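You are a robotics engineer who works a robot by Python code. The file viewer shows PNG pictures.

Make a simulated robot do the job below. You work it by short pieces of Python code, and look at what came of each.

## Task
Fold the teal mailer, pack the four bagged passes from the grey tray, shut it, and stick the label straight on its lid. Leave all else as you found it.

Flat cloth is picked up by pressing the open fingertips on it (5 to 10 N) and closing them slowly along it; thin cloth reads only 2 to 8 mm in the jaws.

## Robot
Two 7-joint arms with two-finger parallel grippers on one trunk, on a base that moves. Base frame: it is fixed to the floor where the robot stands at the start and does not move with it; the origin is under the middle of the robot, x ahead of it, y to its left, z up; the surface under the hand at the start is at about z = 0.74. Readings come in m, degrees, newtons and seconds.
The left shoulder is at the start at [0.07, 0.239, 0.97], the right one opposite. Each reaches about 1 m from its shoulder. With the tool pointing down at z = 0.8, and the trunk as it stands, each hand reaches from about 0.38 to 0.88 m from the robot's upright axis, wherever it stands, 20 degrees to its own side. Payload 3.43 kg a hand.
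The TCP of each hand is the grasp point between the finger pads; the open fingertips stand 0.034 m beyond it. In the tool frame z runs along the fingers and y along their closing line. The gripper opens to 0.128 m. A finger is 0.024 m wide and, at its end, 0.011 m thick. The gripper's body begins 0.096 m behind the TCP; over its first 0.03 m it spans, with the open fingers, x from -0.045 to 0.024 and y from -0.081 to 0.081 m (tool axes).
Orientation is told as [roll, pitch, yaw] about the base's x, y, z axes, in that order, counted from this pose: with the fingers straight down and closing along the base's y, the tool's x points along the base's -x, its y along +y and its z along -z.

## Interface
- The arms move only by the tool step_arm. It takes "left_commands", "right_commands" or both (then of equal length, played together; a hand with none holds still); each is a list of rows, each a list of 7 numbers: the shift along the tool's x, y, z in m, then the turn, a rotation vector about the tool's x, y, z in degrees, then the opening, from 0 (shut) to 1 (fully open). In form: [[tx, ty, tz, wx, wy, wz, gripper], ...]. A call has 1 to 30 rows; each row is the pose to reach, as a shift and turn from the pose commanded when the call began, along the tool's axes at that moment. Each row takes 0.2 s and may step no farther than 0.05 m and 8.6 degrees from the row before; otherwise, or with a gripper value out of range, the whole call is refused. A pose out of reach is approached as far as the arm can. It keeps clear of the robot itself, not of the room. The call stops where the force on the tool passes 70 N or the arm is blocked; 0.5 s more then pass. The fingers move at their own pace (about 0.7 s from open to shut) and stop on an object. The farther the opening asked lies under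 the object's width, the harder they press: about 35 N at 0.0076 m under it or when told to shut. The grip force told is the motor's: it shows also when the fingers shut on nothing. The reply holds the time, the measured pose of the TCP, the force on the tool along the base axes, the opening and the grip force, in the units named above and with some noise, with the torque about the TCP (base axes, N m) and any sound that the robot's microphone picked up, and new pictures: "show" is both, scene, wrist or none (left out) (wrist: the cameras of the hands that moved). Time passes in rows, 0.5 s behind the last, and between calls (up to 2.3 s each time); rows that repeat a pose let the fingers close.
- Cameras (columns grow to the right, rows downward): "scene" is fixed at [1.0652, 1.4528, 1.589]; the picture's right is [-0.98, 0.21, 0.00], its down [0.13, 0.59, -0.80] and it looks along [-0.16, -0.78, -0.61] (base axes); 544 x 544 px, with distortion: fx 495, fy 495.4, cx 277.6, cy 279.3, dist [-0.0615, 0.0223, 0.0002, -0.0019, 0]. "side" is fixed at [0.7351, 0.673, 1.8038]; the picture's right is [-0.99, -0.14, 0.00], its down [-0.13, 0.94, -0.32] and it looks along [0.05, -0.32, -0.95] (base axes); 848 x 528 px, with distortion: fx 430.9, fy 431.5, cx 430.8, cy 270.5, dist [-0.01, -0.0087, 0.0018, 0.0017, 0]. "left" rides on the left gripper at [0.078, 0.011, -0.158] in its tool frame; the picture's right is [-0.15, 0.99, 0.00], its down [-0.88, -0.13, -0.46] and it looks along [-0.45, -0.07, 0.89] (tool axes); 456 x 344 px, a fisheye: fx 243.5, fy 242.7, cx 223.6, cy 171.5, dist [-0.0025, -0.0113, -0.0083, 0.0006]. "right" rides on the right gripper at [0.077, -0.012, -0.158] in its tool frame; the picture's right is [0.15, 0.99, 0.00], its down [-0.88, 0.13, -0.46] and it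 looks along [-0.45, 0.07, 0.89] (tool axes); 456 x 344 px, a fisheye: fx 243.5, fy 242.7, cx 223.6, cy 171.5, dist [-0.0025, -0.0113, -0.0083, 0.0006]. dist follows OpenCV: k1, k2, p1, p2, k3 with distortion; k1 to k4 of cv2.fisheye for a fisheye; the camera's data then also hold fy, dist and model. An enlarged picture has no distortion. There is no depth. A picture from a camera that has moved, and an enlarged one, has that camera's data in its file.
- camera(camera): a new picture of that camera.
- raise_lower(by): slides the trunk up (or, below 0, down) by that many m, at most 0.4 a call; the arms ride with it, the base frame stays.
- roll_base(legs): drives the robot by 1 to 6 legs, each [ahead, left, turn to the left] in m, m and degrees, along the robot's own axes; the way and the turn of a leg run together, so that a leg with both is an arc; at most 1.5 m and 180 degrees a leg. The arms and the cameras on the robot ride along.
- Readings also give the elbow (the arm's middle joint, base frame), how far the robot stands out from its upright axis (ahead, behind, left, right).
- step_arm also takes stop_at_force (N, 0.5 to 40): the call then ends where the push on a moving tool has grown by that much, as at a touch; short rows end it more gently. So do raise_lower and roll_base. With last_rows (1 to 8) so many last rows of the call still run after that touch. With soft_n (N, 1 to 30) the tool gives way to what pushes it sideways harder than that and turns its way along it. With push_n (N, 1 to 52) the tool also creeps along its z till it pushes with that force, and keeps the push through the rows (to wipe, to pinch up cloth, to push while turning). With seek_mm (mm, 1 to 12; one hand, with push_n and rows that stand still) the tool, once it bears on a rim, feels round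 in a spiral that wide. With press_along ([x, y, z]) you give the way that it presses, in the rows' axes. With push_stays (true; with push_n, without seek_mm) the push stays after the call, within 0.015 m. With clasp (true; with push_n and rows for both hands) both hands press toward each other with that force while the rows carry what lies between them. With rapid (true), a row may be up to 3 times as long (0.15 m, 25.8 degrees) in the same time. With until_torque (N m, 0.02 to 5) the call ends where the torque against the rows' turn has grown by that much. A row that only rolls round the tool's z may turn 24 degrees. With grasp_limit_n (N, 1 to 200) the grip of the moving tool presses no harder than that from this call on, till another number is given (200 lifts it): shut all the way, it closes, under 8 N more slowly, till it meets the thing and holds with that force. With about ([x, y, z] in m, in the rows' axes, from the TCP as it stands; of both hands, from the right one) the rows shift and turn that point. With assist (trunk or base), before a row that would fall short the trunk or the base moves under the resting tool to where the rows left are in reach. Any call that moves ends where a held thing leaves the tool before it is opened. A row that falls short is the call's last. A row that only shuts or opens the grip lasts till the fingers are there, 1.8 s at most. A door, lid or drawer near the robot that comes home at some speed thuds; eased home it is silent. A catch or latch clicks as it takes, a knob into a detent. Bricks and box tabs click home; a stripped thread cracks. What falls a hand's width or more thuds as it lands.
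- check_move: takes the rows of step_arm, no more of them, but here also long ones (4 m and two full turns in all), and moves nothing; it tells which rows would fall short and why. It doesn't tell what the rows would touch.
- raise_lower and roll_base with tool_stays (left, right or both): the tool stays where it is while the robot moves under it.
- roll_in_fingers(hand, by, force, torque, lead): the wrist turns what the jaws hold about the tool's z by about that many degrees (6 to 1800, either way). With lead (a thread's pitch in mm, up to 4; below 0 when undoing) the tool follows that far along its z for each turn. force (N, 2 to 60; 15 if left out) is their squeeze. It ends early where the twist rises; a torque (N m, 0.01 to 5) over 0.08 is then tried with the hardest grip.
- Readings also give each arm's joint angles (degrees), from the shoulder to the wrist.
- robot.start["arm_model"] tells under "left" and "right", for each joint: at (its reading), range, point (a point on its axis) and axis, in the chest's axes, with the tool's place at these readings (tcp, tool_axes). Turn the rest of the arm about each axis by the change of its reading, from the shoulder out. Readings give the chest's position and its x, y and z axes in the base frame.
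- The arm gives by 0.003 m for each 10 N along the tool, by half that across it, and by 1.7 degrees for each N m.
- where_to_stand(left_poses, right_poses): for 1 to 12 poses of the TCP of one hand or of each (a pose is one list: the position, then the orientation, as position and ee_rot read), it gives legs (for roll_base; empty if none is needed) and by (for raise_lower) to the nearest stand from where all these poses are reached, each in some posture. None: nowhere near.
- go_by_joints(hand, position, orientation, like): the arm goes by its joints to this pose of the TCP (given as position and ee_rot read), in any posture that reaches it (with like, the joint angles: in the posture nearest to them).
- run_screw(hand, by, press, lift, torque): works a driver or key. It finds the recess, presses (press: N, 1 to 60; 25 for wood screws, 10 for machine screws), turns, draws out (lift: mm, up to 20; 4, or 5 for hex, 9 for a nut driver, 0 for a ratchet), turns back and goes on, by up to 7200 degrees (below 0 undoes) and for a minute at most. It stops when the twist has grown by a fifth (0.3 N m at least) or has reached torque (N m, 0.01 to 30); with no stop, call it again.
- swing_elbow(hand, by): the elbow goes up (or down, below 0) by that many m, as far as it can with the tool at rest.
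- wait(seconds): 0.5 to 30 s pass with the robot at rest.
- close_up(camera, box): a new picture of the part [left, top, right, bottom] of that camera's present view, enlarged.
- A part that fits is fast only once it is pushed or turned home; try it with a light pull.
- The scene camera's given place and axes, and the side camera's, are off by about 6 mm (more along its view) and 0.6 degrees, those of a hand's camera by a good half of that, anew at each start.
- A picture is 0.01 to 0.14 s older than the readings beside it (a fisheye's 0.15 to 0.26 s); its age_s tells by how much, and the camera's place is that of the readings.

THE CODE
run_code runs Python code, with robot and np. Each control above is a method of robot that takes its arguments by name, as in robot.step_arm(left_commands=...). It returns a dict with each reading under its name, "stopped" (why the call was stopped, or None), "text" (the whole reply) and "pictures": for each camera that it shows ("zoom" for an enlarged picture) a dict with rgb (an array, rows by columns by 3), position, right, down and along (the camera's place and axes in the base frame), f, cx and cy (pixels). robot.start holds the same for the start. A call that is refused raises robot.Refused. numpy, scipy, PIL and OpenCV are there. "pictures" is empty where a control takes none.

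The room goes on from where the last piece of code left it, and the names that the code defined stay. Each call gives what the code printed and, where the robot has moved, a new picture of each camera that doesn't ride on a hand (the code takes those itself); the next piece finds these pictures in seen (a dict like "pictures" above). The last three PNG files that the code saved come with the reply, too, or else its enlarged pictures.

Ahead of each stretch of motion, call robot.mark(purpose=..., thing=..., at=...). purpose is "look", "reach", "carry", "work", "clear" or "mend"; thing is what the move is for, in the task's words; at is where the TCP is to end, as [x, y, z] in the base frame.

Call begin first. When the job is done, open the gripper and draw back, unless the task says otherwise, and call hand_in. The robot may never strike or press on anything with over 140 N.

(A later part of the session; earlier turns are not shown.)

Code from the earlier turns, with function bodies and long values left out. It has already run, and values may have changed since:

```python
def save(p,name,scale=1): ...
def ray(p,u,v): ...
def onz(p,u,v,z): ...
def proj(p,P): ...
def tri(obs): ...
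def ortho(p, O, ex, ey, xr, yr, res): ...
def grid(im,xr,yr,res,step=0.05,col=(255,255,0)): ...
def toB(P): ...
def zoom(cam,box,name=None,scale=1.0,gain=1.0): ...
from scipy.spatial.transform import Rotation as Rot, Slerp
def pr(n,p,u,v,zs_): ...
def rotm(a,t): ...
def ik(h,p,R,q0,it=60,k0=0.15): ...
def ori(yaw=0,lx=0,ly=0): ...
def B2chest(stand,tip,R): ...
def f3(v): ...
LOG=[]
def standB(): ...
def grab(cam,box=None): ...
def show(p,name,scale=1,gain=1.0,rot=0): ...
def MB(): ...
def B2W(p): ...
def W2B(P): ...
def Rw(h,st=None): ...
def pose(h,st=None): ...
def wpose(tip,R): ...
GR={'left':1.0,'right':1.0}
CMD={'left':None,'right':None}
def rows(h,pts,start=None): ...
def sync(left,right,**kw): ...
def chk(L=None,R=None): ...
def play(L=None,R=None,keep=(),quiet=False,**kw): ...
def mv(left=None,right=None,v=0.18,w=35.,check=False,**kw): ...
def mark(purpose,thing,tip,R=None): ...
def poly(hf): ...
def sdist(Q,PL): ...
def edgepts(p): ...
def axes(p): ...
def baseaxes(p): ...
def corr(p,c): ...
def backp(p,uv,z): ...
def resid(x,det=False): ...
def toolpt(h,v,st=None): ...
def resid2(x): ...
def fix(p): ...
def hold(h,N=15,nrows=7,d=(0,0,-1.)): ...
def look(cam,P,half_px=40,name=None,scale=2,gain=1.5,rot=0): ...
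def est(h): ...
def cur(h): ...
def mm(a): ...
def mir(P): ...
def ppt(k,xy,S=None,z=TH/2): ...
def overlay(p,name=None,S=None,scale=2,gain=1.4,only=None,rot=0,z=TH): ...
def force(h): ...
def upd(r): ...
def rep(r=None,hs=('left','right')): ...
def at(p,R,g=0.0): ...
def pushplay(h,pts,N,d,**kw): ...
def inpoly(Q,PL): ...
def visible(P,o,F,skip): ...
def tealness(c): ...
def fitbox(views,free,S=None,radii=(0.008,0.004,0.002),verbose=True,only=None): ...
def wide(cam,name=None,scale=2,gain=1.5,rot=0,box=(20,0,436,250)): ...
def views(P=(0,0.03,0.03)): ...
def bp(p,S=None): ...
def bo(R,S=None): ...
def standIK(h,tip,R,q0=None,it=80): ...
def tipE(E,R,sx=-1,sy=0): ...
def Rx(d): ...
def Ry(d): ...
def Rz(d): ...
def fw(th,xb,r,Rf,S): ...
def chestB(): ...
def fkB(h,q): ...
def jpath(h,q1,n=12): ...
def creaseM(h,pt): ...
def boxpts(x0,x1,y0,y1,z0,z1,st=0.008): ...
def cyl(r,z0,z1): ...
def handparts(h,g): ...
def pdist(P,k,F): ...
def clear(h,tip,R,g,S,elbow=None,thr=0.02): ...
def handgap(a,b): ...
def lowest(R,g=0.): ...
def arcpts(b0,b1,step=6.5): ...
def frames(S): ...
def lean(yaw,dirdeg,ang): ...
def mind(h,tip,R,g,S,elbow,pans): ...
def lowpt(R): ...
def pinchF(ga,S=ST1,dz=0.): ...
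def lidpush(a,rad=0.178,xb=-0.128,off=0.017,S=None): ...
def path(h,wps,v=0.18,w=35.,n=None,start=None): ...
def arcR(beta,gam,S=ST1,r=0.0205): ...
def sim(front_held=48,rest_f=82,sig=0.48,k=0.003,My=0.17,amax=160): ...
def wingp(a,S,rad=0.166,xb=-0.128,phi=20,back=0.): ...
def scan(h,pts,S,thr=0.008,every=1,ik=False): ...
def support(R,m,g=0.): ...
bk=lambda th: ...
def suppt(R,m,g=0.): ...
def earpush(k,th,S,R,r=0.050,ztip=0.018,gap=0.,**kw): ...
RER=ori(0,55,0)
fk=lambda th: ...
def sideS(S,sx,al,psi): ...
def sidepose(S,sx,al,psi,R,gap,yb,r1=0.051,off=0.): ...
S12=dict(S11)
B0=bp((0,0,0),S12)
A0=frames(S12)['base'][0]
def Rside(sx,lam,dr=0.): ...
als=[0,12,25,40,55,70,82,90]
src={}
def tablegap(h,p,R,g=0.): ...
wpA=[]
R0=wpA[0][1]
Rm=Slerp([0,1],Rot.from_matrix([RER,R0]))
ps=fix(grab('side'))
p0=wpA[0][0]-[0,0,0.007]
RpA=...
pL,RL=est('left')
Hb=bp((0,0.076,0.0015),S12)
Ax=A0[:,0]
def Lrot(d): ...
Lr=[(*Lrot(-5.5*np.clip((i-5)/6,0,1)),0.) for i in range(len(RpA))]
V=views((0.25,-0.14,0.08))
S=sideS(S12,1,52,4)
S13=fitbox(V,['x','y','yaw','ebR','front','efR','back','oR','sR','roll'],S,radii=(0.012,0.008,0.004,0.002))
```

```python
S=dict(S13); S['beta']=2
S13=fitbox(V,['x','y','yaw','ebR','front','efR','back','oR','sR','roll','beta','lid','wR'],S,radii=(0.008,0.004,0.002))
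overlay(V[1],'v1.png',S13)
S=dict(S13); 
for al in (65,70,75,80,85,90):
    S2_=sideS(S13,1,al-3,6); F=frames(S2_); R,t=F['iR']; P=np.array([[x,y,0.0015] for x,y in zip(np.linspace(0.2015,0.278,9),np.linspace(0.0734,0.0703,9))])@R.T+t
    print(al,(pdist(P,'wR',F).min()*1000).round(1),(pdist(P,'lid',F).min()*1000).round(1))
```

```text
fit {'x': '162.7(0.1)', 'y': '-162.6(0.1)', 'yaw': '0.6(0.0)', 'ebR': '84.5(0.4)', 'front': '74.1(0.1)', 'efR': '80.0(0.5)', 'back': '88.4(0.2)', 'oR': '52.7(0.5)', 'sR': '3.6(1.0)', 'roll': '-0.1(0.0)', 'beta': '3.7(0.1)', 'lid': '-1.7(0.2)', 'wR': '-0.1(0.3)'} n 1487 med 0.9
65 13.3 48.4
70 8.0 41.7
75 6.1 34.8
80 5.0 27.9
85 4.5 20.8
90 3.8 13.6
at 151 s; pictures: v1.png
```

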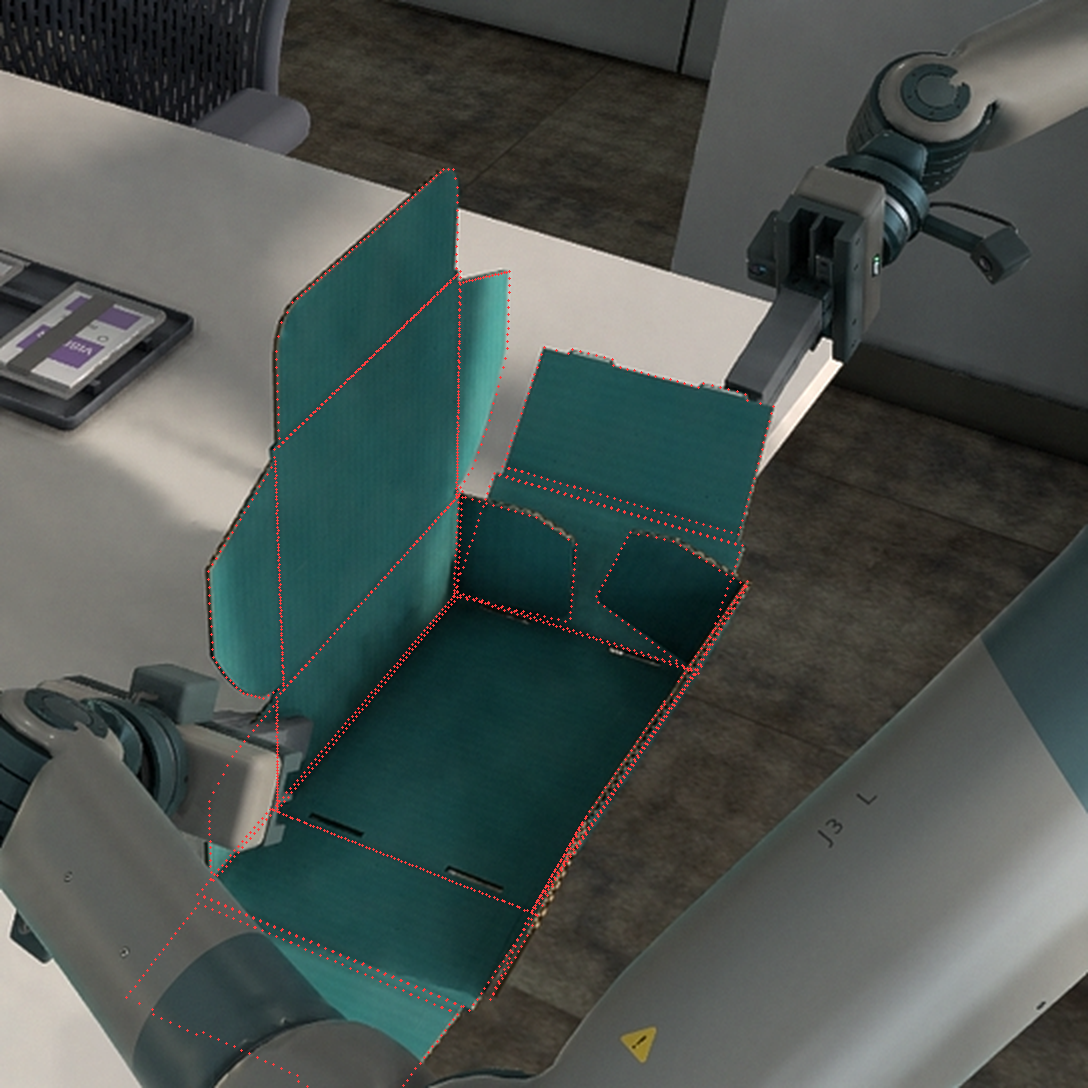

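```python
S14=dict(S12); S14.update(x=0.1622,y=-0.163,yaw=0.2,back=88,ebR=90,efR=90,front=76); B0=bp((0,0,0),S14); A0=frames(S14)['base'][0]
def vpose(S,sx,psi,lam,yb,gap=None,al=90,r1=0.051,dl=0.001,dr=0):
    R=Rside(sx,lam,dr)
    if gap is None:
        p=sidepose(S,sx,al,psi,R,0.,yb,r1); c=sx*R[:,1]; x1=sx*((p-bp((0,0,0),S))@A0[:,0]); gap=(0.119+dl-x1)/np.cos(np.radians(lam))
    return sidepose(S,sx,al,psi,R,gap,yb,r1),R,gap/0.128
def lag(pts,g0):
    "grip orders one row later, as the arm follows later than the jaws; no changes under 3 mm"
    out=[]; gs=[g0]+[x[2] for x in pts]; last=g0
    for i,x in enumerate(pts+[pts[-1]]):
        g=gs[i]
        if abs(g-last)*0.128<0.0032: g=last
        out.append((x[0],x[1],g)); last=g
    return out
wpB=[vpose(S14,1,0,62,-0.028,0,al=70),vpose(S14,1,2,62,-0.027,0.024,al=82),vpose(S14,1,6,62,-0.024,0.046),vpose(S14,1,25,62,-0.02,0.07),vpose(S14,1,45,62,-0.016),vpose(S14,1,60,58,-0.013)]
for w_,(al,ps_) in zip(wpB,[(70,0),(82,2),(90,6),(90,25),(90,45),(90,60)]):
    S=sideS(S14,1,al,ps_); q,e,er,el=standIK('right',*w_[:2]); print(al,ps_,((w_[0]-B0)*1000).round(),round(w_[2]*128),q,el,clear('right',*w_,S,el,0.012))
Rp=lag(path('right',wpB,v=0.06),0.); print(len(Rp),[round(x[2]*128) for x in Rp])
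n=len(Rp); Lr=[(*Lrot(-5.5*(1-np.clip((i-5)/3,0,1))),0.) for i in range(n)]
mark('work','right side flap of the teal mailer',*wpB[-1][:2])
r=play(Lr,Rp,keep=['left','right'])
V=views((0.25,-0.14,0.08)); S=sideS(S14,1,90,60); S.update(beta=0.5,roll=0)
S15=fitbox(V,['x','y','yaw','ebR','front','efR','back','oR','iR','roll','beta','lid'],S,radii=(0.012,0.008,0.004,0.002))
overlay(V[0],'v0.png',S15,scale=1.3); overlay(V[1],'v1.png',S15); overlay(V[3],'v3.png',S15)
```

```text
70 0 [170. -27. 118.] 0 [ 29.  62. -61. 122. 109. -38.  23.] [ 0.83 -0.4   0.32] ['finger-iR 0']
82 2 [147. -26. 115.] 24 [ 31.  60. -64. 122. 105. -36.  28.] [ 0.82 -0.38  0.31] ['finger-iR 0']
90 6 [129. -24. 106.] 46 [ 32.  57. -66. 121. 102. -35.  31.] [ 0.81 -0.37  0.3 ] ['finger-iR 0']
90 25 [115. -20.  95.] 70 [ 33.  55. -67. 120. 100. -34.  32.] [ 0.79 -0.36  0.28] ['finger-iR 0']
90 45 [100. -16.  83.] 87 [ 33.  52. -69. 118.  97. -34.  33.] [ 0.78 -0.35  0.27] ['finger-efR 4', 'finger-ebR 9', 'finger-oR 1', 'finger-iR 0']
90 60 [ 95. -13.  70.] 95 [ 37.  51. -73. 118.  90. -34.  41.] [ 0.78 -0.34  0.28] ['finger-efR 4', 'finger-ebR 7', 'finger-oR 1', 'finger-iR 0']
12 [0, 0, 0, 0, 13, 25, 38, 52, 68, 79, 88, 95]
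t 154.1 stopped: None
  L tip [ 63.4 -85.9  39.9] z [ 0.864  0.002 -0.503] y [-0.004  1.    -0.004] F [-3.9  0.8  3.4] M [ 0.09 -0.85  0.04] w 0.0024 35.4 q [ 23  49 -44  96 110 -58 -79] elb [-0.33 -0.38  0.24]
  R tip [ 255.9 -176.2   70.6] z [-0.85  -0.002 -0.527] y [-0.527 -0.006  0.85 ] F [ 1.3 -2.   3.1] M [-0.01  0.21  0.05] w 0.0945 0.3 q [ 38  52 -76 119  90 -32  41] elb [ 0.78 -0.33  0.29]
fit {'x': '161.2(0.2)', 'y': '-163.4(0.1)', 'yaw': '0.4(0.0)', 'ebR': '90.1(1.1)', 'front': '74.4(0.2)', 'efR': '90.4(1.0)', 'back': '88.9(0.2)', 'oR': '87.3(0.2)', 'iR': '19.1(0.3)', 'roll': '-0.2(0.1)', 'beta': '-0.3(0.1)', 'lid': '-0.2(0.3)'} n 1314 med 1.02
at 154 s; pictures: scene, side, v0.png, v1.png, v3.png
```

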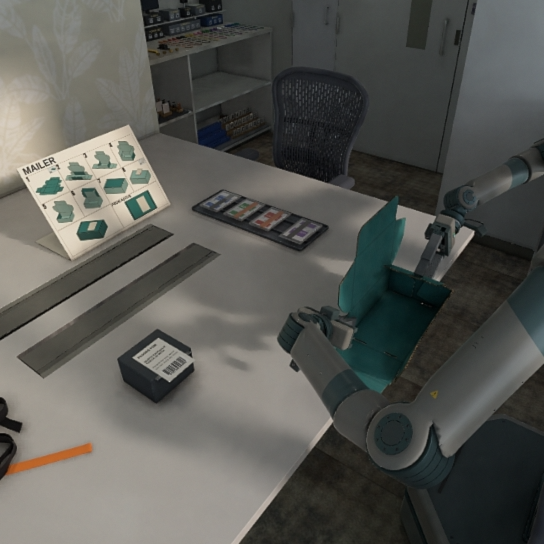

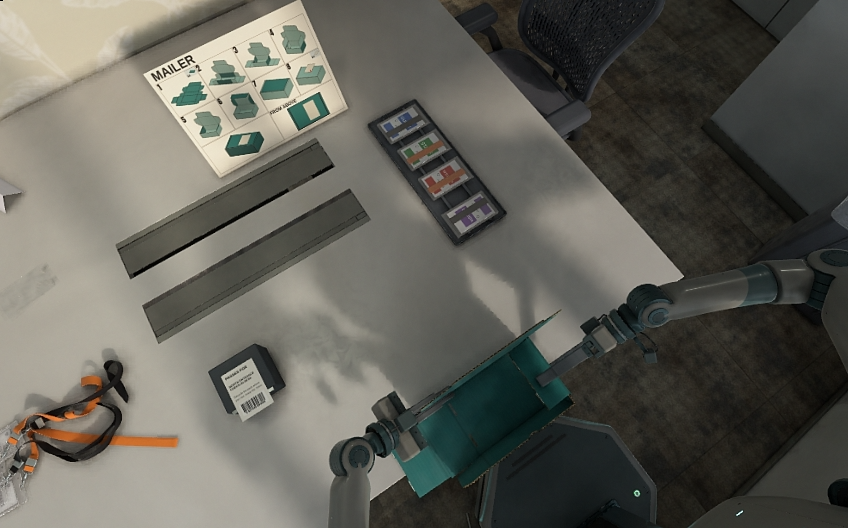

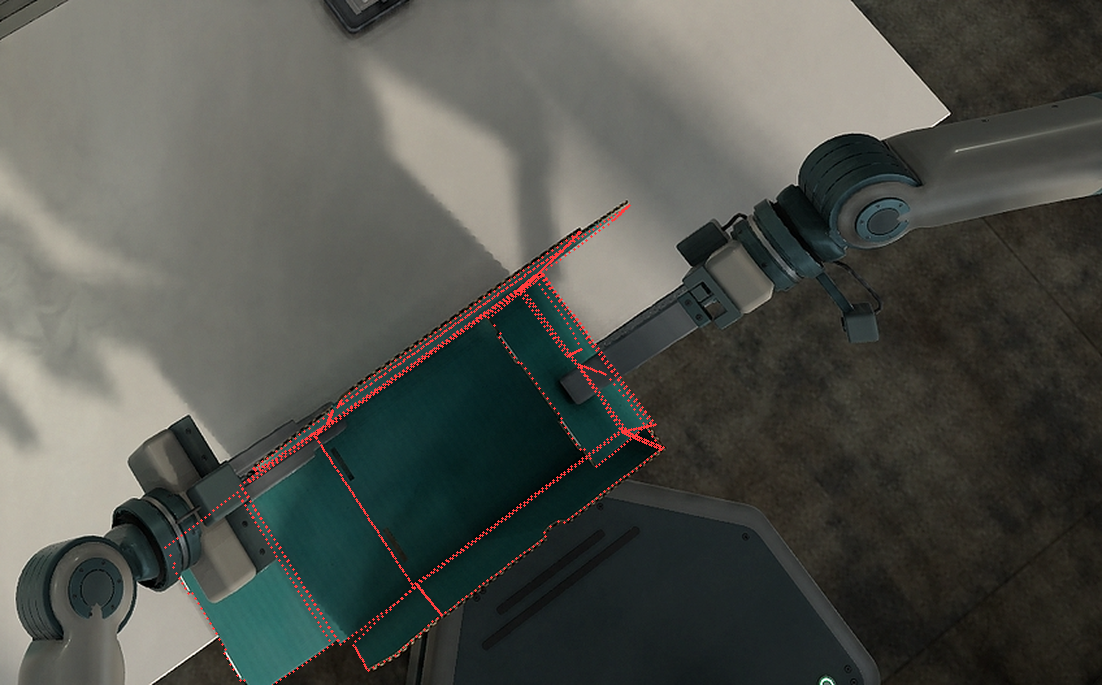

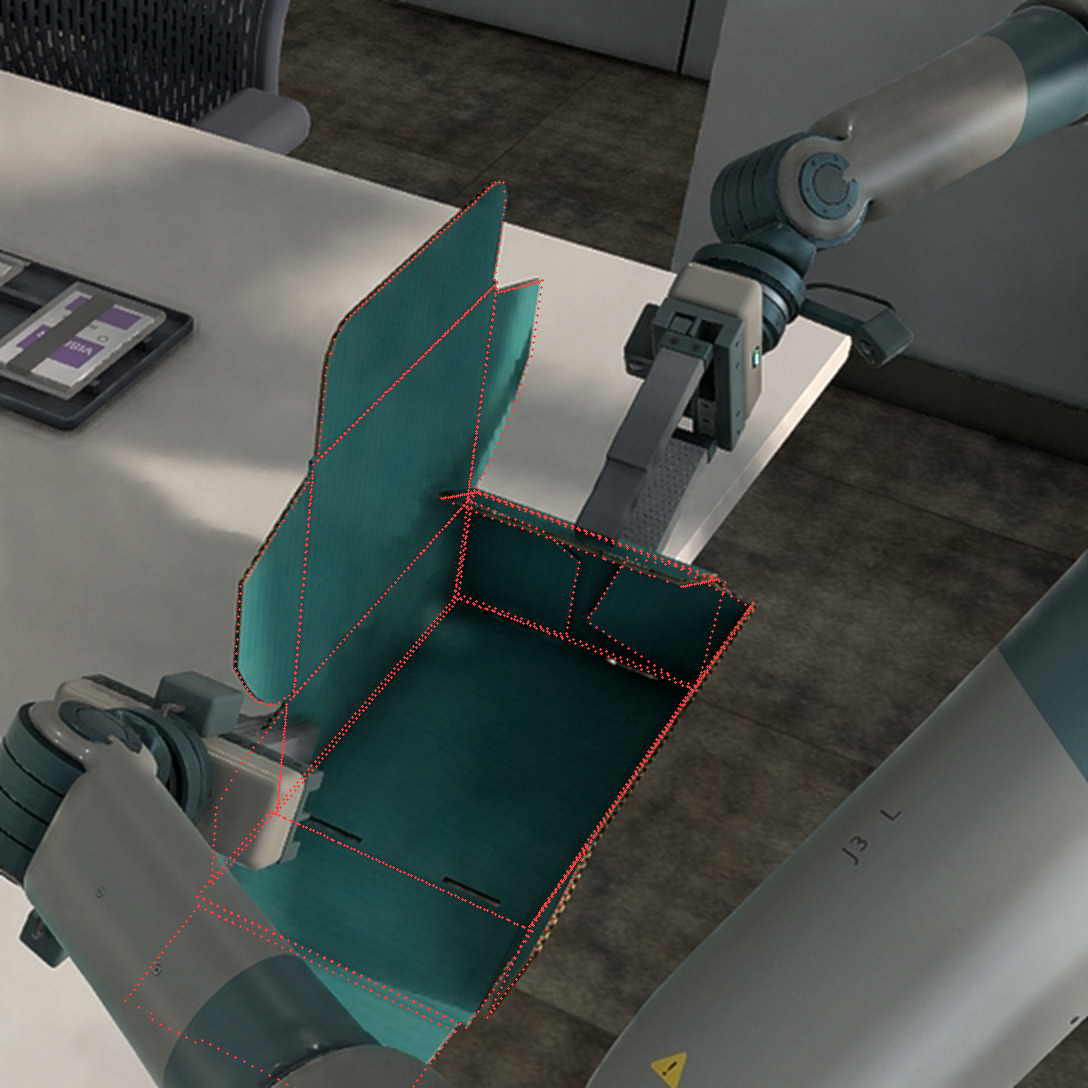

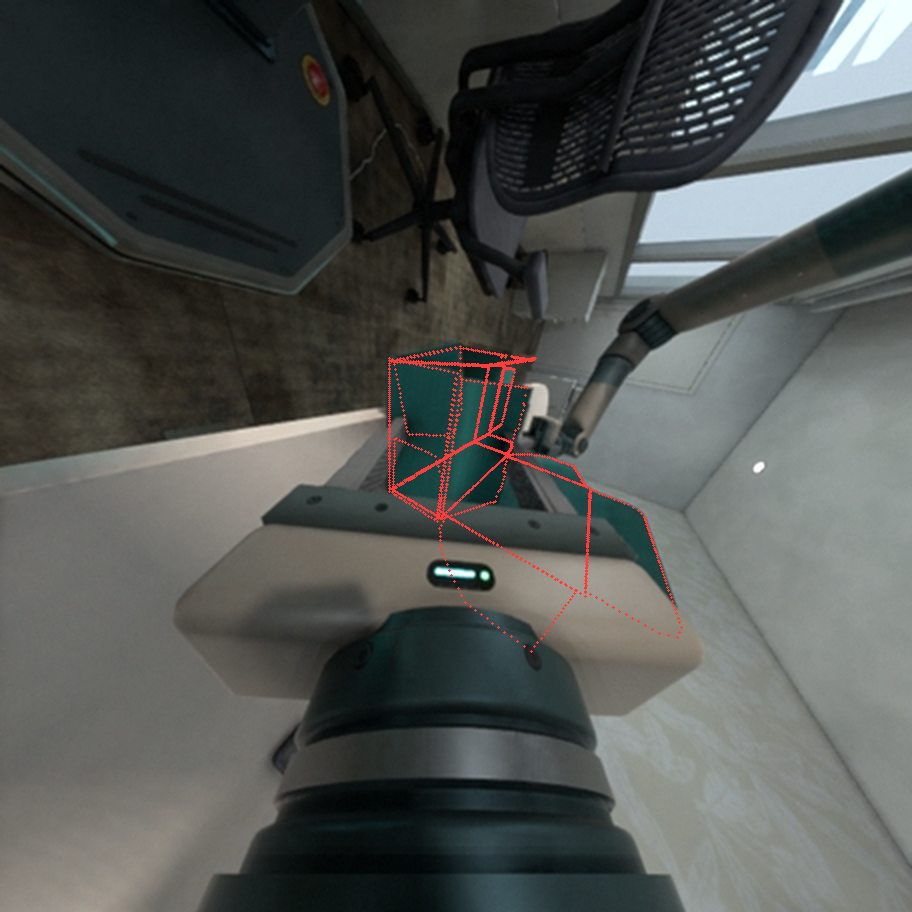

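```python
S14.update(x=0.1617,y=-0.1633,yaw=0.3); B0=bp((0,0,0),S14); A0=frames(S14)['base'][0]
seq=[(75,46,-0.010),(90,34,-0.008),(105,24,-0.005),(120,15,-0.003),(135,8,-0.002)]
wpC=[vpose(S14,1,a_,b_,c_,dl=0.0005) for a_,b_,c_ in seq]
for w_,s_ in zip(wpC,seq):
    S=sideS(S14,1,90,s_[0]); q,e,er,el=standIK('right',*w_[:2]); print(s_,((w_[0]-B0)*1000).round(),round(w_[2]*128),q,el,clear('right',*w_,S,el,0.03),handgap((*pose('left'),0.02),w_))
Rp=lag(path('right',wpC,v=0.06,w=24),GR['right']); print(len(Rp),[round(x[2]*128) for x in Rp]); r=chk(None,Rp)
mark('work','right inner wall of the teal mailer',*wpC[-1][:2])
r=play(R=Rp,keep=['right']); rep(None,['left'])
V=views((0.25,-0.14,0.06)); S=sideS(S14,1,90,135); S.update(beta=0,roll=0,front=85)
S15=fitbox(V,['x','y','yaw','front','back','oR','iR','roll','beta','lid'],S,radii=(0.012,0.008,0.004,0.002))
overlay(V[0],'v0.png',S15,scale=1.3); look('scene',(0.26,-0.16,0.04),50,'v1.png',scale=2,gain=2.2); overlay(V[3],'v3.png',S15)
```

```text
(75, 46, -0.01) [ 92. -10.  69.] 80 [ 43.  48. -75. 123.  72. -46.  63.] [ 0.76 -0.3   0.28] ['finger-efR 4', 'finger-ebR 5', 'finger-oR 0', 'finger-sR 29', 'finger-iR 0'] 170
(90, 34, -0.008) [90. -8. 64.] 71 [ 48.  43. -77. 125.  63. -60.  76.] [ 0.73 -0.27  0.29] ['finger-efR 4', 'finger-ebR 4', 'finger-oR 0', 'finger-sR 20', 'finger-iR 0'] 161
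(105, 24, -0.005) [91. -5. 57.] 63 [ 53.  37. -81. 125.  61. -71.  83.] [ 0.69 -0.23  0.3 ] ['finger-efR 4', 'finger-ebR 4', 'finger-oR 0', 'finger-sR 15', 'finger-iR 0'] 157
(120, 15, -0.003) [93. -3. 50.] 55 [ 58.  32. -86. 123.  60. -78.  89.] [ 0.66 -0.2   0.31] ['finger-efR 4', 'finger-ebR 4', 'finger-oR 0', 'finger-sR 10', 'finger-iR 0'] 159
(135, 8, -0.002) [97. -1. 43.] 45 [ 61.  28. -91. 121.  61. -83.  93.] [ 0.63 -0.18  0.32] ['finger-efR 4', 'finger-ebR 4', 'finger-oR 0', 'finger-sR 7', 'finger-iR 0'] 165
12 [95, 89, 84, 79, 75, 72, 68, 64, 61, 56, 51, 45]
check: every row is in reach
t 160.6 stopped: None
  R tip [ 255.3 -168.8   55. ] z [-0.146 -0.006 -0.989] y [-0.989 -0.018  0.146] F [  0.6 -14.6  34.4] M [-0.37  0.1   0.2 ] w 0.0512 25.7 q [ 59  28 -86 123  61 -87  91] elb [ 0.63 -0.18  0.3 ]
  L tip [ 62.8 -86.1  39.9] z [ 0.865 -0.001 -0.502] y [-0.001  1.    -0.003] F [-1.6  1.3  0.1] M [0.07 0.23 0.19] w 0.0024 34.9 q [ 23  48 -44  96 110 -58 -80] elb [-0.32 -0.38  0.24]
fit {'x': '160.2(0.2)', 'y': '-163.0(0.1)', 'yaw': '0.4(0.0)', 'front': '77.5(0.1)', 'back': '90.0(0.2)', 'oR': '82.5(0.2)', 'iR': '43.6(0.6)', 'roll': '-0.1(0.1)', 'beta': '-0.2(0.1)', 'lid': '-1.3(0.3)'} n 1327 med 1.07
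at 161 s; pictures: scene, side, v0.png, v1.png, v3.png
```

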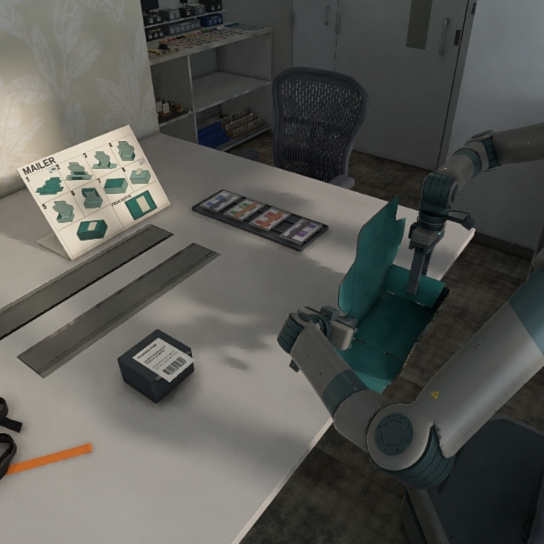

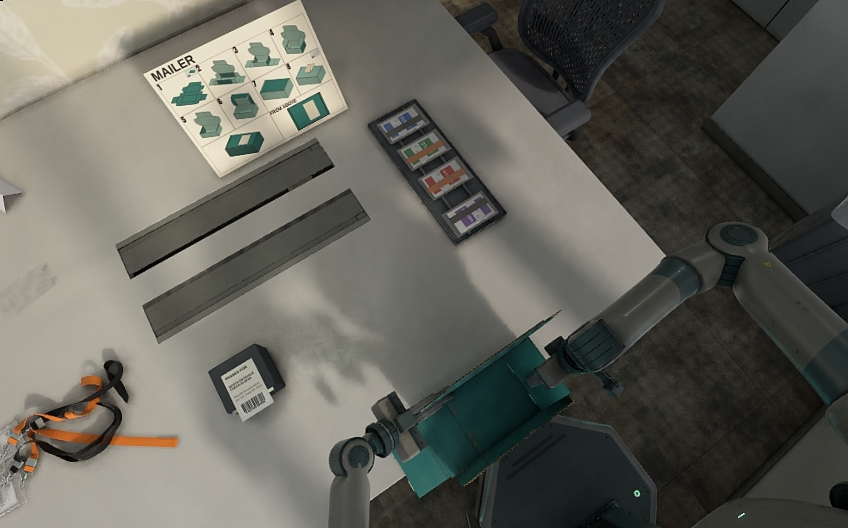

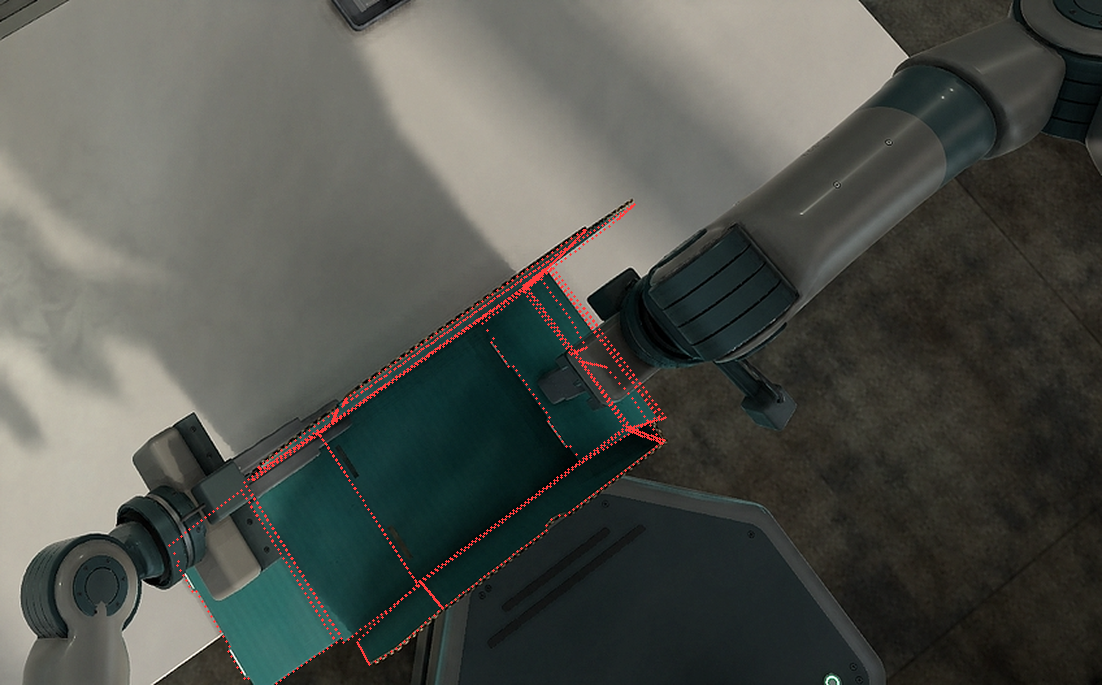

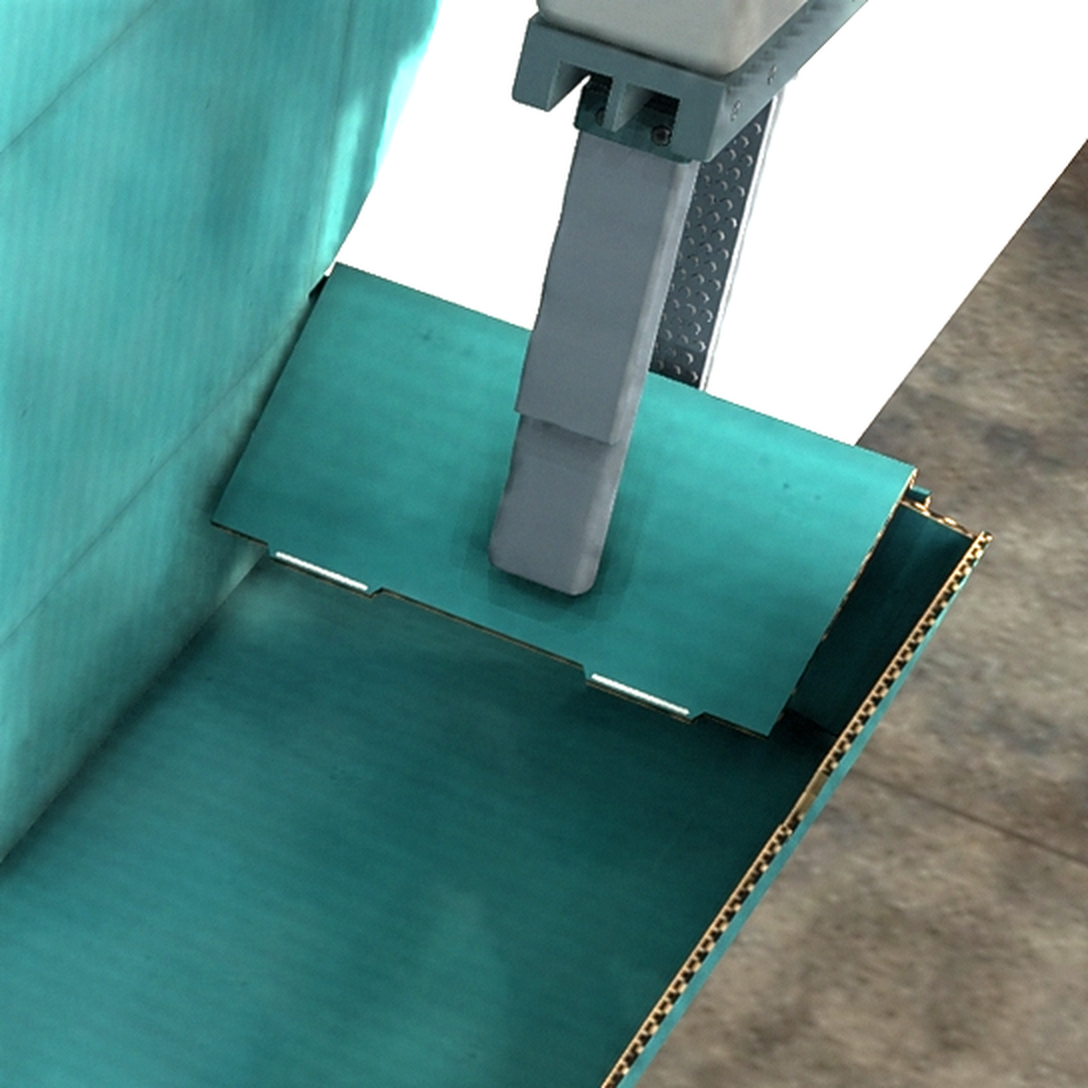

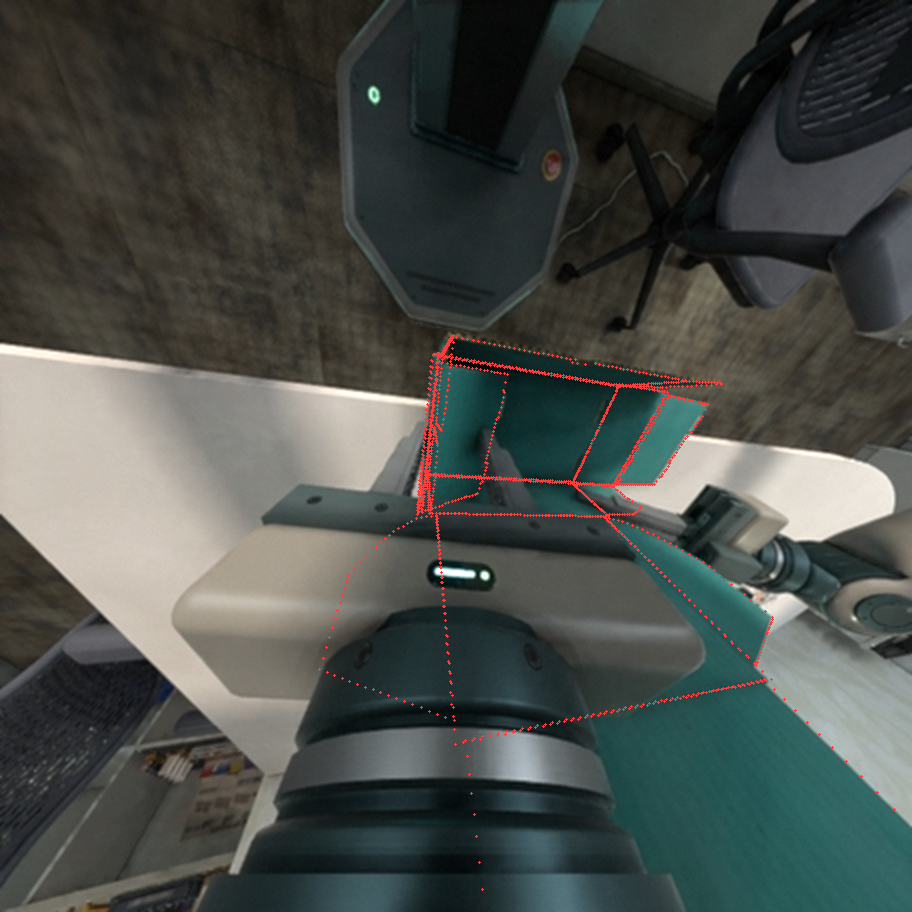

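```python
pl=look('left',bp((0.112,-0.02,0.045),S15),45,'a.png',scale=2,gain=3.0)
pr_=look('right',bp((0.112,-0.075,0.07),S15),30,'b.png',scale=2,gain=2.5)
pc=look('scene',bp((0.114,-0.08,0.075),S15),16,'c.png',scale=2,gain=2.0)
print(LOG[-1])
```

```text
clock: 160.6
left_position: [0.7215, 0.632, 0.797]
left_ee_rot: [-0.3, -59.9, -138.1]
left_wrist_force: [2.1, 0.1, 0.1]
left_moment: [0.1, -0.22, 0.19]
left_grip_width: 0.0024
left_gripper_force: 34.9
left_joint angles: [23.2, 48.5, -43.8, 95.7, 109.9, -58.5, -79.5]
left_elbow: [0.7928, 1.088, 0.9817]
right_position: [0.4971, 0.5431, 0.8286]
right_ee_rot: [8.4, 0.2, -47.3]
right_wrist_force: [-10.1, 10.5, 34.4]
right_moment: [0.34, 0.17, 0.2]
right_grip_width: 0.0512
right_gripper_force: 25.7
right_joint angles: [58.6, 28.0, -85.8, 122.9, 60.8, -87.2, 91.4]
right_elbow: [0.2119, 0.3034, 1.0438]
right joints allow a turn about the tool's z of: [100.0, -300.0]
trunk travel left (down, up): [-0.729, 0.211]
robot x, y, heading: [0.2473, 0.8841, -48.3]
stands out: [0.568, 0.299, 0.634, 0.478]
chest position: [0.2473, 0.8842, 1.2494]
chest axes: [[0.6657, -0.7463, 0.0002], [0.7463, 0.6657, -0.0012], [0.0007, 0.001, 1.0]]
at 161 s; pictures: a.png, b.png, c.png
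```

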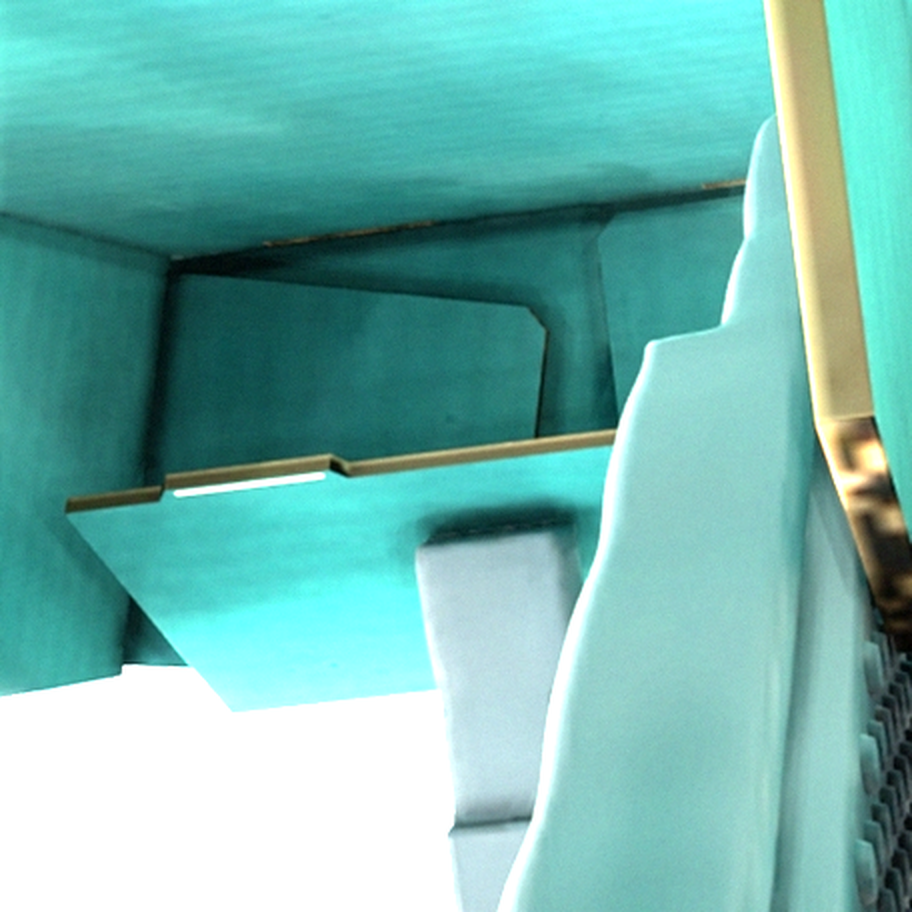

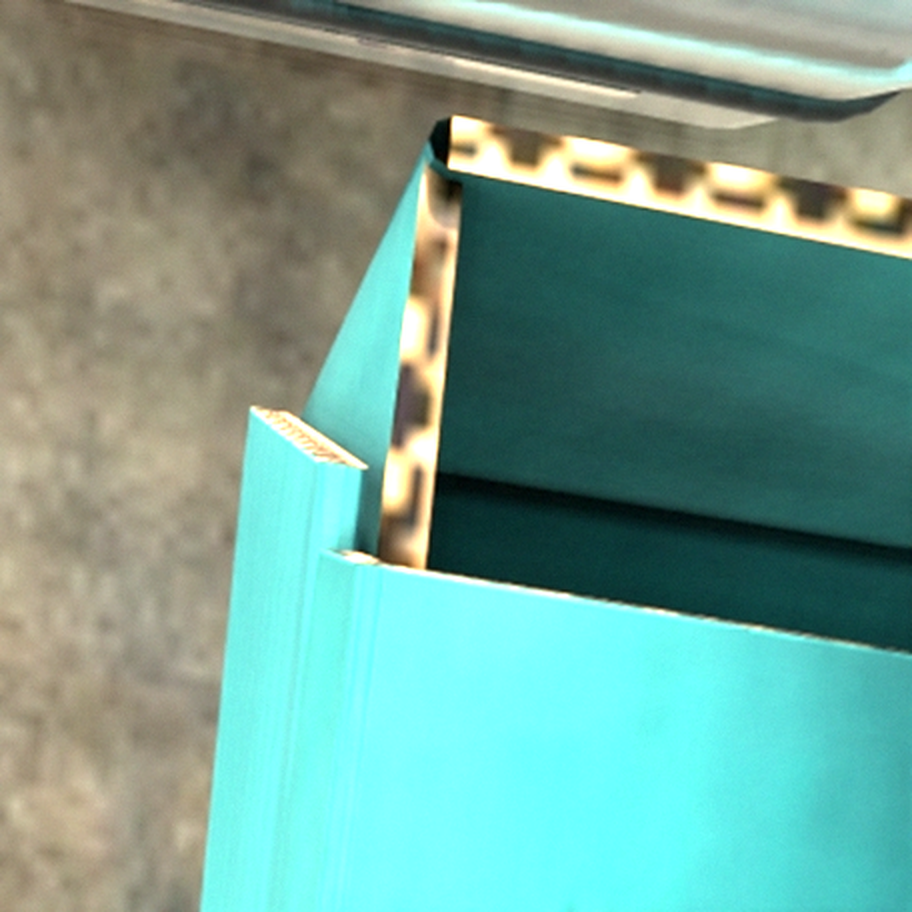

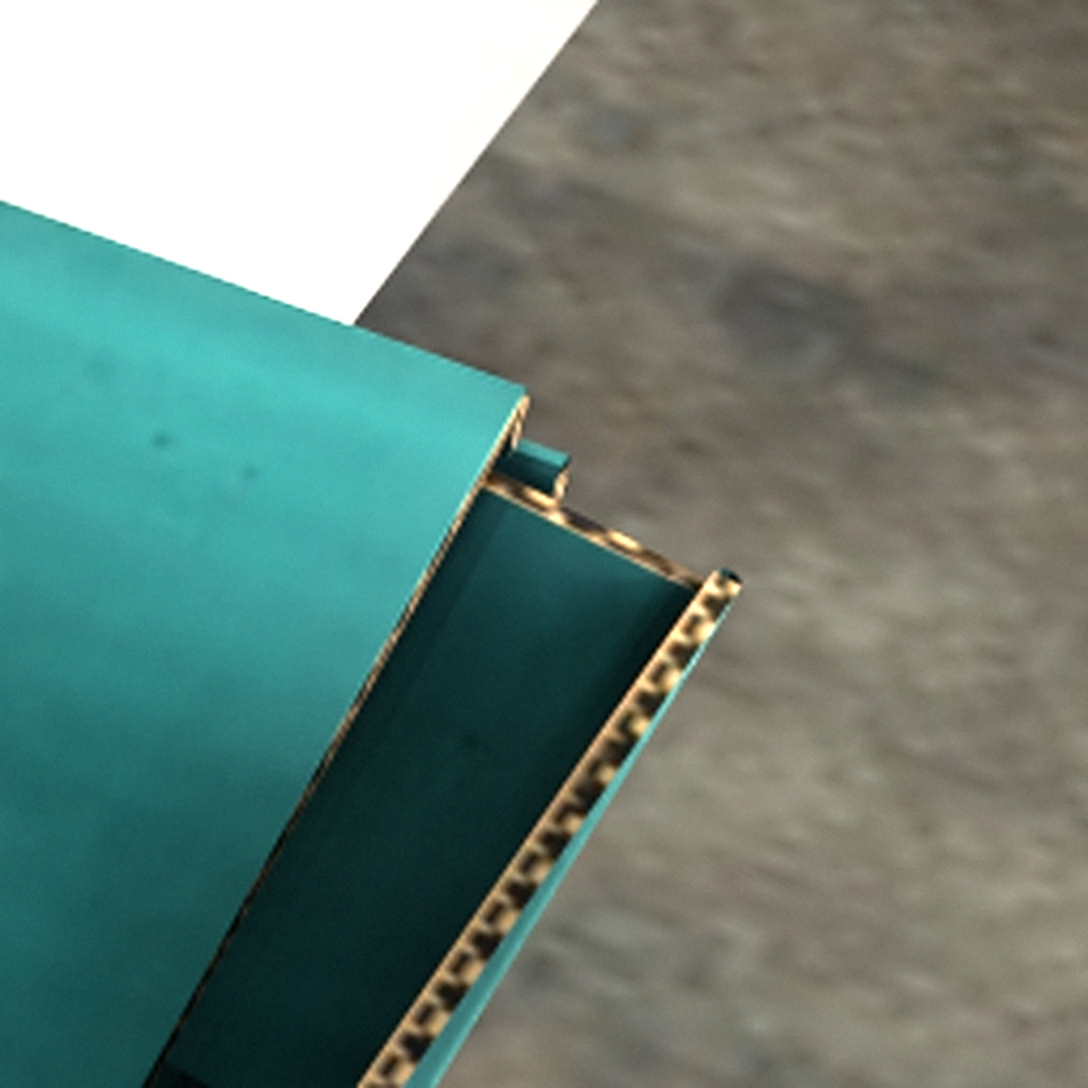

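```python
def cpose(S,P2,gam,lam,psi,al=90,sx=1,sig=None):
    "outer fingertip's pad edge at P2 (box axes); jaws along the diagonal; inner fingertip on the inner wall"
    K='R' if sx>0 else 'L'; Sx=sideS(S,sx,al,psi)
    if sig is not None: Sx['s'+K]=sig; Sx['i'+K]=psi-sig
    R=frames(S)['base'][0]@Rz(-sx*gam)@ori(0,sx*lam,0); c=sx*R[:,1]; Q=bp(P2,S)
    Ri,ti=frames(Sx)['i'+K]; n=-Ri[:,2]; P0=Ri@np.array([sx*0.2015,0,0])+ti
    def f(g): 
        cs=[Q+c*(g+t)+R[:,0]*w for t in(0,0.011) for w in(-.012,.012)]; d=[(x-P0)@n for x in cs]; i=int(np.argmin(d)); return d[i],cs[i]
    return Q,R,c,Ri,ti,f,Sx
def cpose2(S,P2,gam,psi,r1=0.048,al=90,sx=1,sig=None,lam_min=0.,verbose=False):
    from scipy.optimize import least_squares
    def rs(v):
        Q,R,c,Ri,ti,f,Sx=cpose(S,P2,gam,v[0],psi,al,sx,sig); d,x=f(v[1]/1000); l=(x-ti)@Ri
        return [d*1000*10,(sx*l[0]-0.2015-r1)*1000]
    so=least_squares(rs,[30,70],bounds=([lam_min,5],[70,125])); lam,g=so.x; g/=1000
    Q,R,c,Ri,ti,f,Sx=cpose(S,P2,gam,lam,psi,al,sx,sig); d,x=f(g); l=(x-ti)@Ri
    if verbose: print('psi',psi,'gam',gam,'lam %.1f gap %.1f r1 %.1f y1 %.1f d %.1f'%(lam,g*1000,(sx*l[0]-0.2015)*1000,l[1]*1000,d*1000),end=' ')
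    return (Q+c*g/2,R,g/0.128),Sx
def padat(pt,gam,s,z):
    "P2 such that the point pt lies on the pad edge, s from its middle toward the back"
    g=np.radians(gam); return np.array([pt[0]-s*np.sin(g),pt[1]-s*np.cos(g),z])
plan=[((0.1205,-0.010,0.044),0,90,90,50),
      ((0.122,-0.035,0.048),10,68,89,30),
      (padat((0.1225,-0.066),24,-0.012,0.050),24,68,86,30),
      (padat((0.1245,-0.0773),32,0.0072,0.050),32,68,84,30),
      (padat((0.119,-0.0773),34,0.002,0.050),34,70,90,30),
      (padat((0.1185,-0.0768),50,0.001,0.050),50,75,90,35),
      (padat((0.1185,-0.0768),50,0.001,0.048),50,95,90,50),
      (padat((0.1185,-0.0768),50,0.001,0.046),50,115,90,60),
      (padat((0.1185,-0.0768),48,0.001,0.044),48,135,90,68),
      (padat((0.1185,-0.0768),45,0.001,0.036),45,155,90,76)]
q=None
for P2,gam,psi,al,sig in plan:
    w_,Sx=cpose2(S14,np.array(P2),gam,psi,al=al,sig=sig,verbose=True); q,e,er,el=standIK('right',*w_[:2],q); print((np.array(P2)*1000).round(),q,e,el,clear('right',*w_,Sx,el,0.006))
```

```text
psi 90 gam 0 lam 36.3 gap 69.0 r1 48.0 y1 -22.0 d -0.0 [120. -10.  44.] [ 46.  44. -76. 125.  64. -58.  73.] 0.0 [ 0.74 -0.28  0.29] ['finger-efR 5', 'finger-ebR 6', 'finger-oR 1', 'finger-iR 0']
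psi 68 gam 10 lam 49.7 gap 74.6 r1 48.0 y1 -38.4 d -0.0 [122. -35.  48.] [ 32.  51. -69. 130.  57. -42.  77.] 0.0 [ 0.78 -0.36  0.27] ['finger-efR 4', 'finger-oR 0', 'finger-iR 0']
psi 68 gam 24 lam 49.4 gap 75.2 r1 48.0 y1 -46.1 d 0.0 [127. -55.  50.] [ 16.  49. -58. 138.  35. -50.  96.] 0.0 [ 0.77 -0.42  0.22] ['finger-oR 0', 'finger-iR 0']
psi 68 gam 32 lam 56.5 gap 70.1 r1 48.0 y1 -73.1 d 0.0 [121. -83.  50.] [ -2.  47. -49. 141.  19. -44.  99.] 0.0 [ 0.76 -0.51  0.2 ] ['finger-front 2', 'finger-efR 2', 'finger-oR 0', 'finger-iR 1']
psi 70 gam 34 lam 46.5 gap 72.4 r1 48.0 y1 -61.1 d 0.0 [118. -79.  50.] [  3.  39. -48. 144.  22. -66. 100.] 0.0 [ 0.71 -0.48  0.16] ['finger-front -1', 'finger-efR -1', 'finger-oR 0', 'finger-iR 0']
psi 75 gam 50 lam 37.5 gap 79.3 r1 48.0 y1 -36.9 d 0.0 [118. -77.  50.] [  2.  24. -46. 144.   9. -92. 108.] 0.013 [ 0.62 -0.48  0.11] ['finger-front -1', 'finger-efR -1', 'finger-oR -1', 'finger-iR 0']
psi 95 gam 50 lam 18.7 gap 101.8 r1 48.0 y1 4.1 d -0.0 [118. -77.  48.] [  27.   22.  -61.  137.   28. -110.  127.] 0.0 [ 0.59 -0.32  0.15] ['finger-front 0', 'finger-efR -1', 'finger-oR -1', 'finger-iR 0']
psi 115 gam 50 lam 10.9 gap 93.1 r1 48.0 y1 0.3 d -0.0 [118. -77.  46.] [  42.   24.  -75.  132.   42. -105.  141.] 0.0 [ 0.6  -0.25  0.21] ['finger-front -1', 'finger-efR -1', 'finger-oR -1', 'finger-iR 0']
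psi 135 gam 48 lam 3.7 gap 74.5 r1 48.0 y1 -14.2 d -0.0 [118. -77.  44.] [  52.   23.  -85.  128.   53. -100.  146.] 0.0 [ 0.6  -0.2   0.26] ['finger-front -1', 'finger-efR -1', 'finger-oR -1', 'finger-sR 4', 'finger-iR 0']
psi 155 gam 45 lam 2.3 gap 51.3 r1 48.0 y1 -32.8 d -0.0 [118. -78.  36.] [ 54.  24. -89. 128.  54. -98. 145.] 0.0 [ 0.6  -0.19  0.27] ['finger-front -1', 'finger-efR -1', 'finger-oR -1', 'finger-sR 4', 'finger-iR 0']
at 161 s; pictures: none, as the robot has not moved
```

```python
def fend(x,y,gam,z):
    "P2 from the front end of the pad edge"
    g=np.radians(gam); return np.array([x+0.012*np.sin(g),y+0.012*np.cos(g),z])
DY=0.062
plan=[(np.array((0.1205,-0.006,0.046)),0,95,90,50,0.0),
      (fend(0.1215,-0.030,4,0.049),4,72,88,30,0.012),
      (fend(0.1210,-0.062,13,0.050),13,72,88,30,0.038),
      (fend(0.1190,-0.091,20,0.050),20,72,85,30,DY)]
pL,RL=cur('left'); wpR=[];wpL=[];q=None
for P2,gam,psi,al,sig,dy in plan:
    S=dict(S14); S['y']+=dy
    w_,Sx=cpose2(S,P2,gam,psi,al=al,sig=sig,r1=0.050,verbose=True); q,e,er,el=standIK('right',*w_[:2],q); print((w_[0]*1000).round(),q,e,el,clear('right',*w_,Sx,el,0.006))
    wpR.append(w_); wpL.append((pL+[0,dy,0],RL,0.))
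def seg(wl,wr,ns):
    "rows for both hands, ns rows for each stretch"
    L=[];R_=[]; sl=(*cur('left'),GR['left']); sr=(*cur('right'),GR['right'])
    for a_,b_,n in zip(wl,wr,ns):
        for s0,e,out in((sl,a_,L),(sr,b_,R_)):
            if e is None: continue
            f=Slerp([0,1],Rot.from_matrix([s0[1],e[1]]))
            for i in range(1,n+1): t=i/n; out.append((s0[0]*(1-t)+e[0]*t,f(t).as_matrix(),s0[2]*(1-t)+e[2]*t))
        sl=a_ or sl; sr=b_ or sr
    return L,R_
Lr,Rr=seg(wpL,wpR,[4,4,3,3]); Rr=lag(Rr,GR['right']); print([round(x[2]*128) for x in Rr]); Lr=Lr+[Lr[-1]]
r=chk(Lr,Rr)
```

```text
psi 95 gam 0 lam 30.9 gap 67.1 r1 50.0 y1 6.0 d -0.0 [ 253. -169.   63.] [ 49.  41. -78. 125.  63. -64.  78.] 0.0 [ 0.72 -0.26  0.29] ['finger-efR 5', 'finger-ebR 5', 'finger-oR 1', 'finger-iR 0']
psi 72 gam 4 lam 46.9 gap 74.3 r1 50.0 y1 -26.5 d -0.0 [ 259. -167.   76.] [ 39.  49. -71. 124.  69. -46.  67.] 0.0 [ 0.76 -0.32  0.28] ['finger-efR 6', 'finger-oR 1', 'finger-iR 0']
psi 72 gam 13 lam 46.0 gap 74.0 r1 50.0 y1 -50.4 d -0.0 [ 261. -169.   77.] [ 33.  48. -66. 129.  55. -49.  82.] 0.0 [ 0.76 -0.34  0.26] ['finger-efR 5', 'finger-oR 0', 'finger-iR 0']
psi 72 gam 20 lam 50.7 gap 71.8 r1 50.0 y1 -75.5 d -0.0 [ 264. -173.   78.] [ 23.  49. -60. 132.  46. -45.  88.] 0.0 [ 0.77 -0.39  0.24] ['finger-front 4', 'finger-efR 4', 'finger-oR 1', 'finger-iR 1']
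[45, 51, 56, 62, 67, 67, 71, 71, 74, 74, 74, 74, 74, 74, 74]
check: every row is in reach
at 161 s; pictures: scene, side
```

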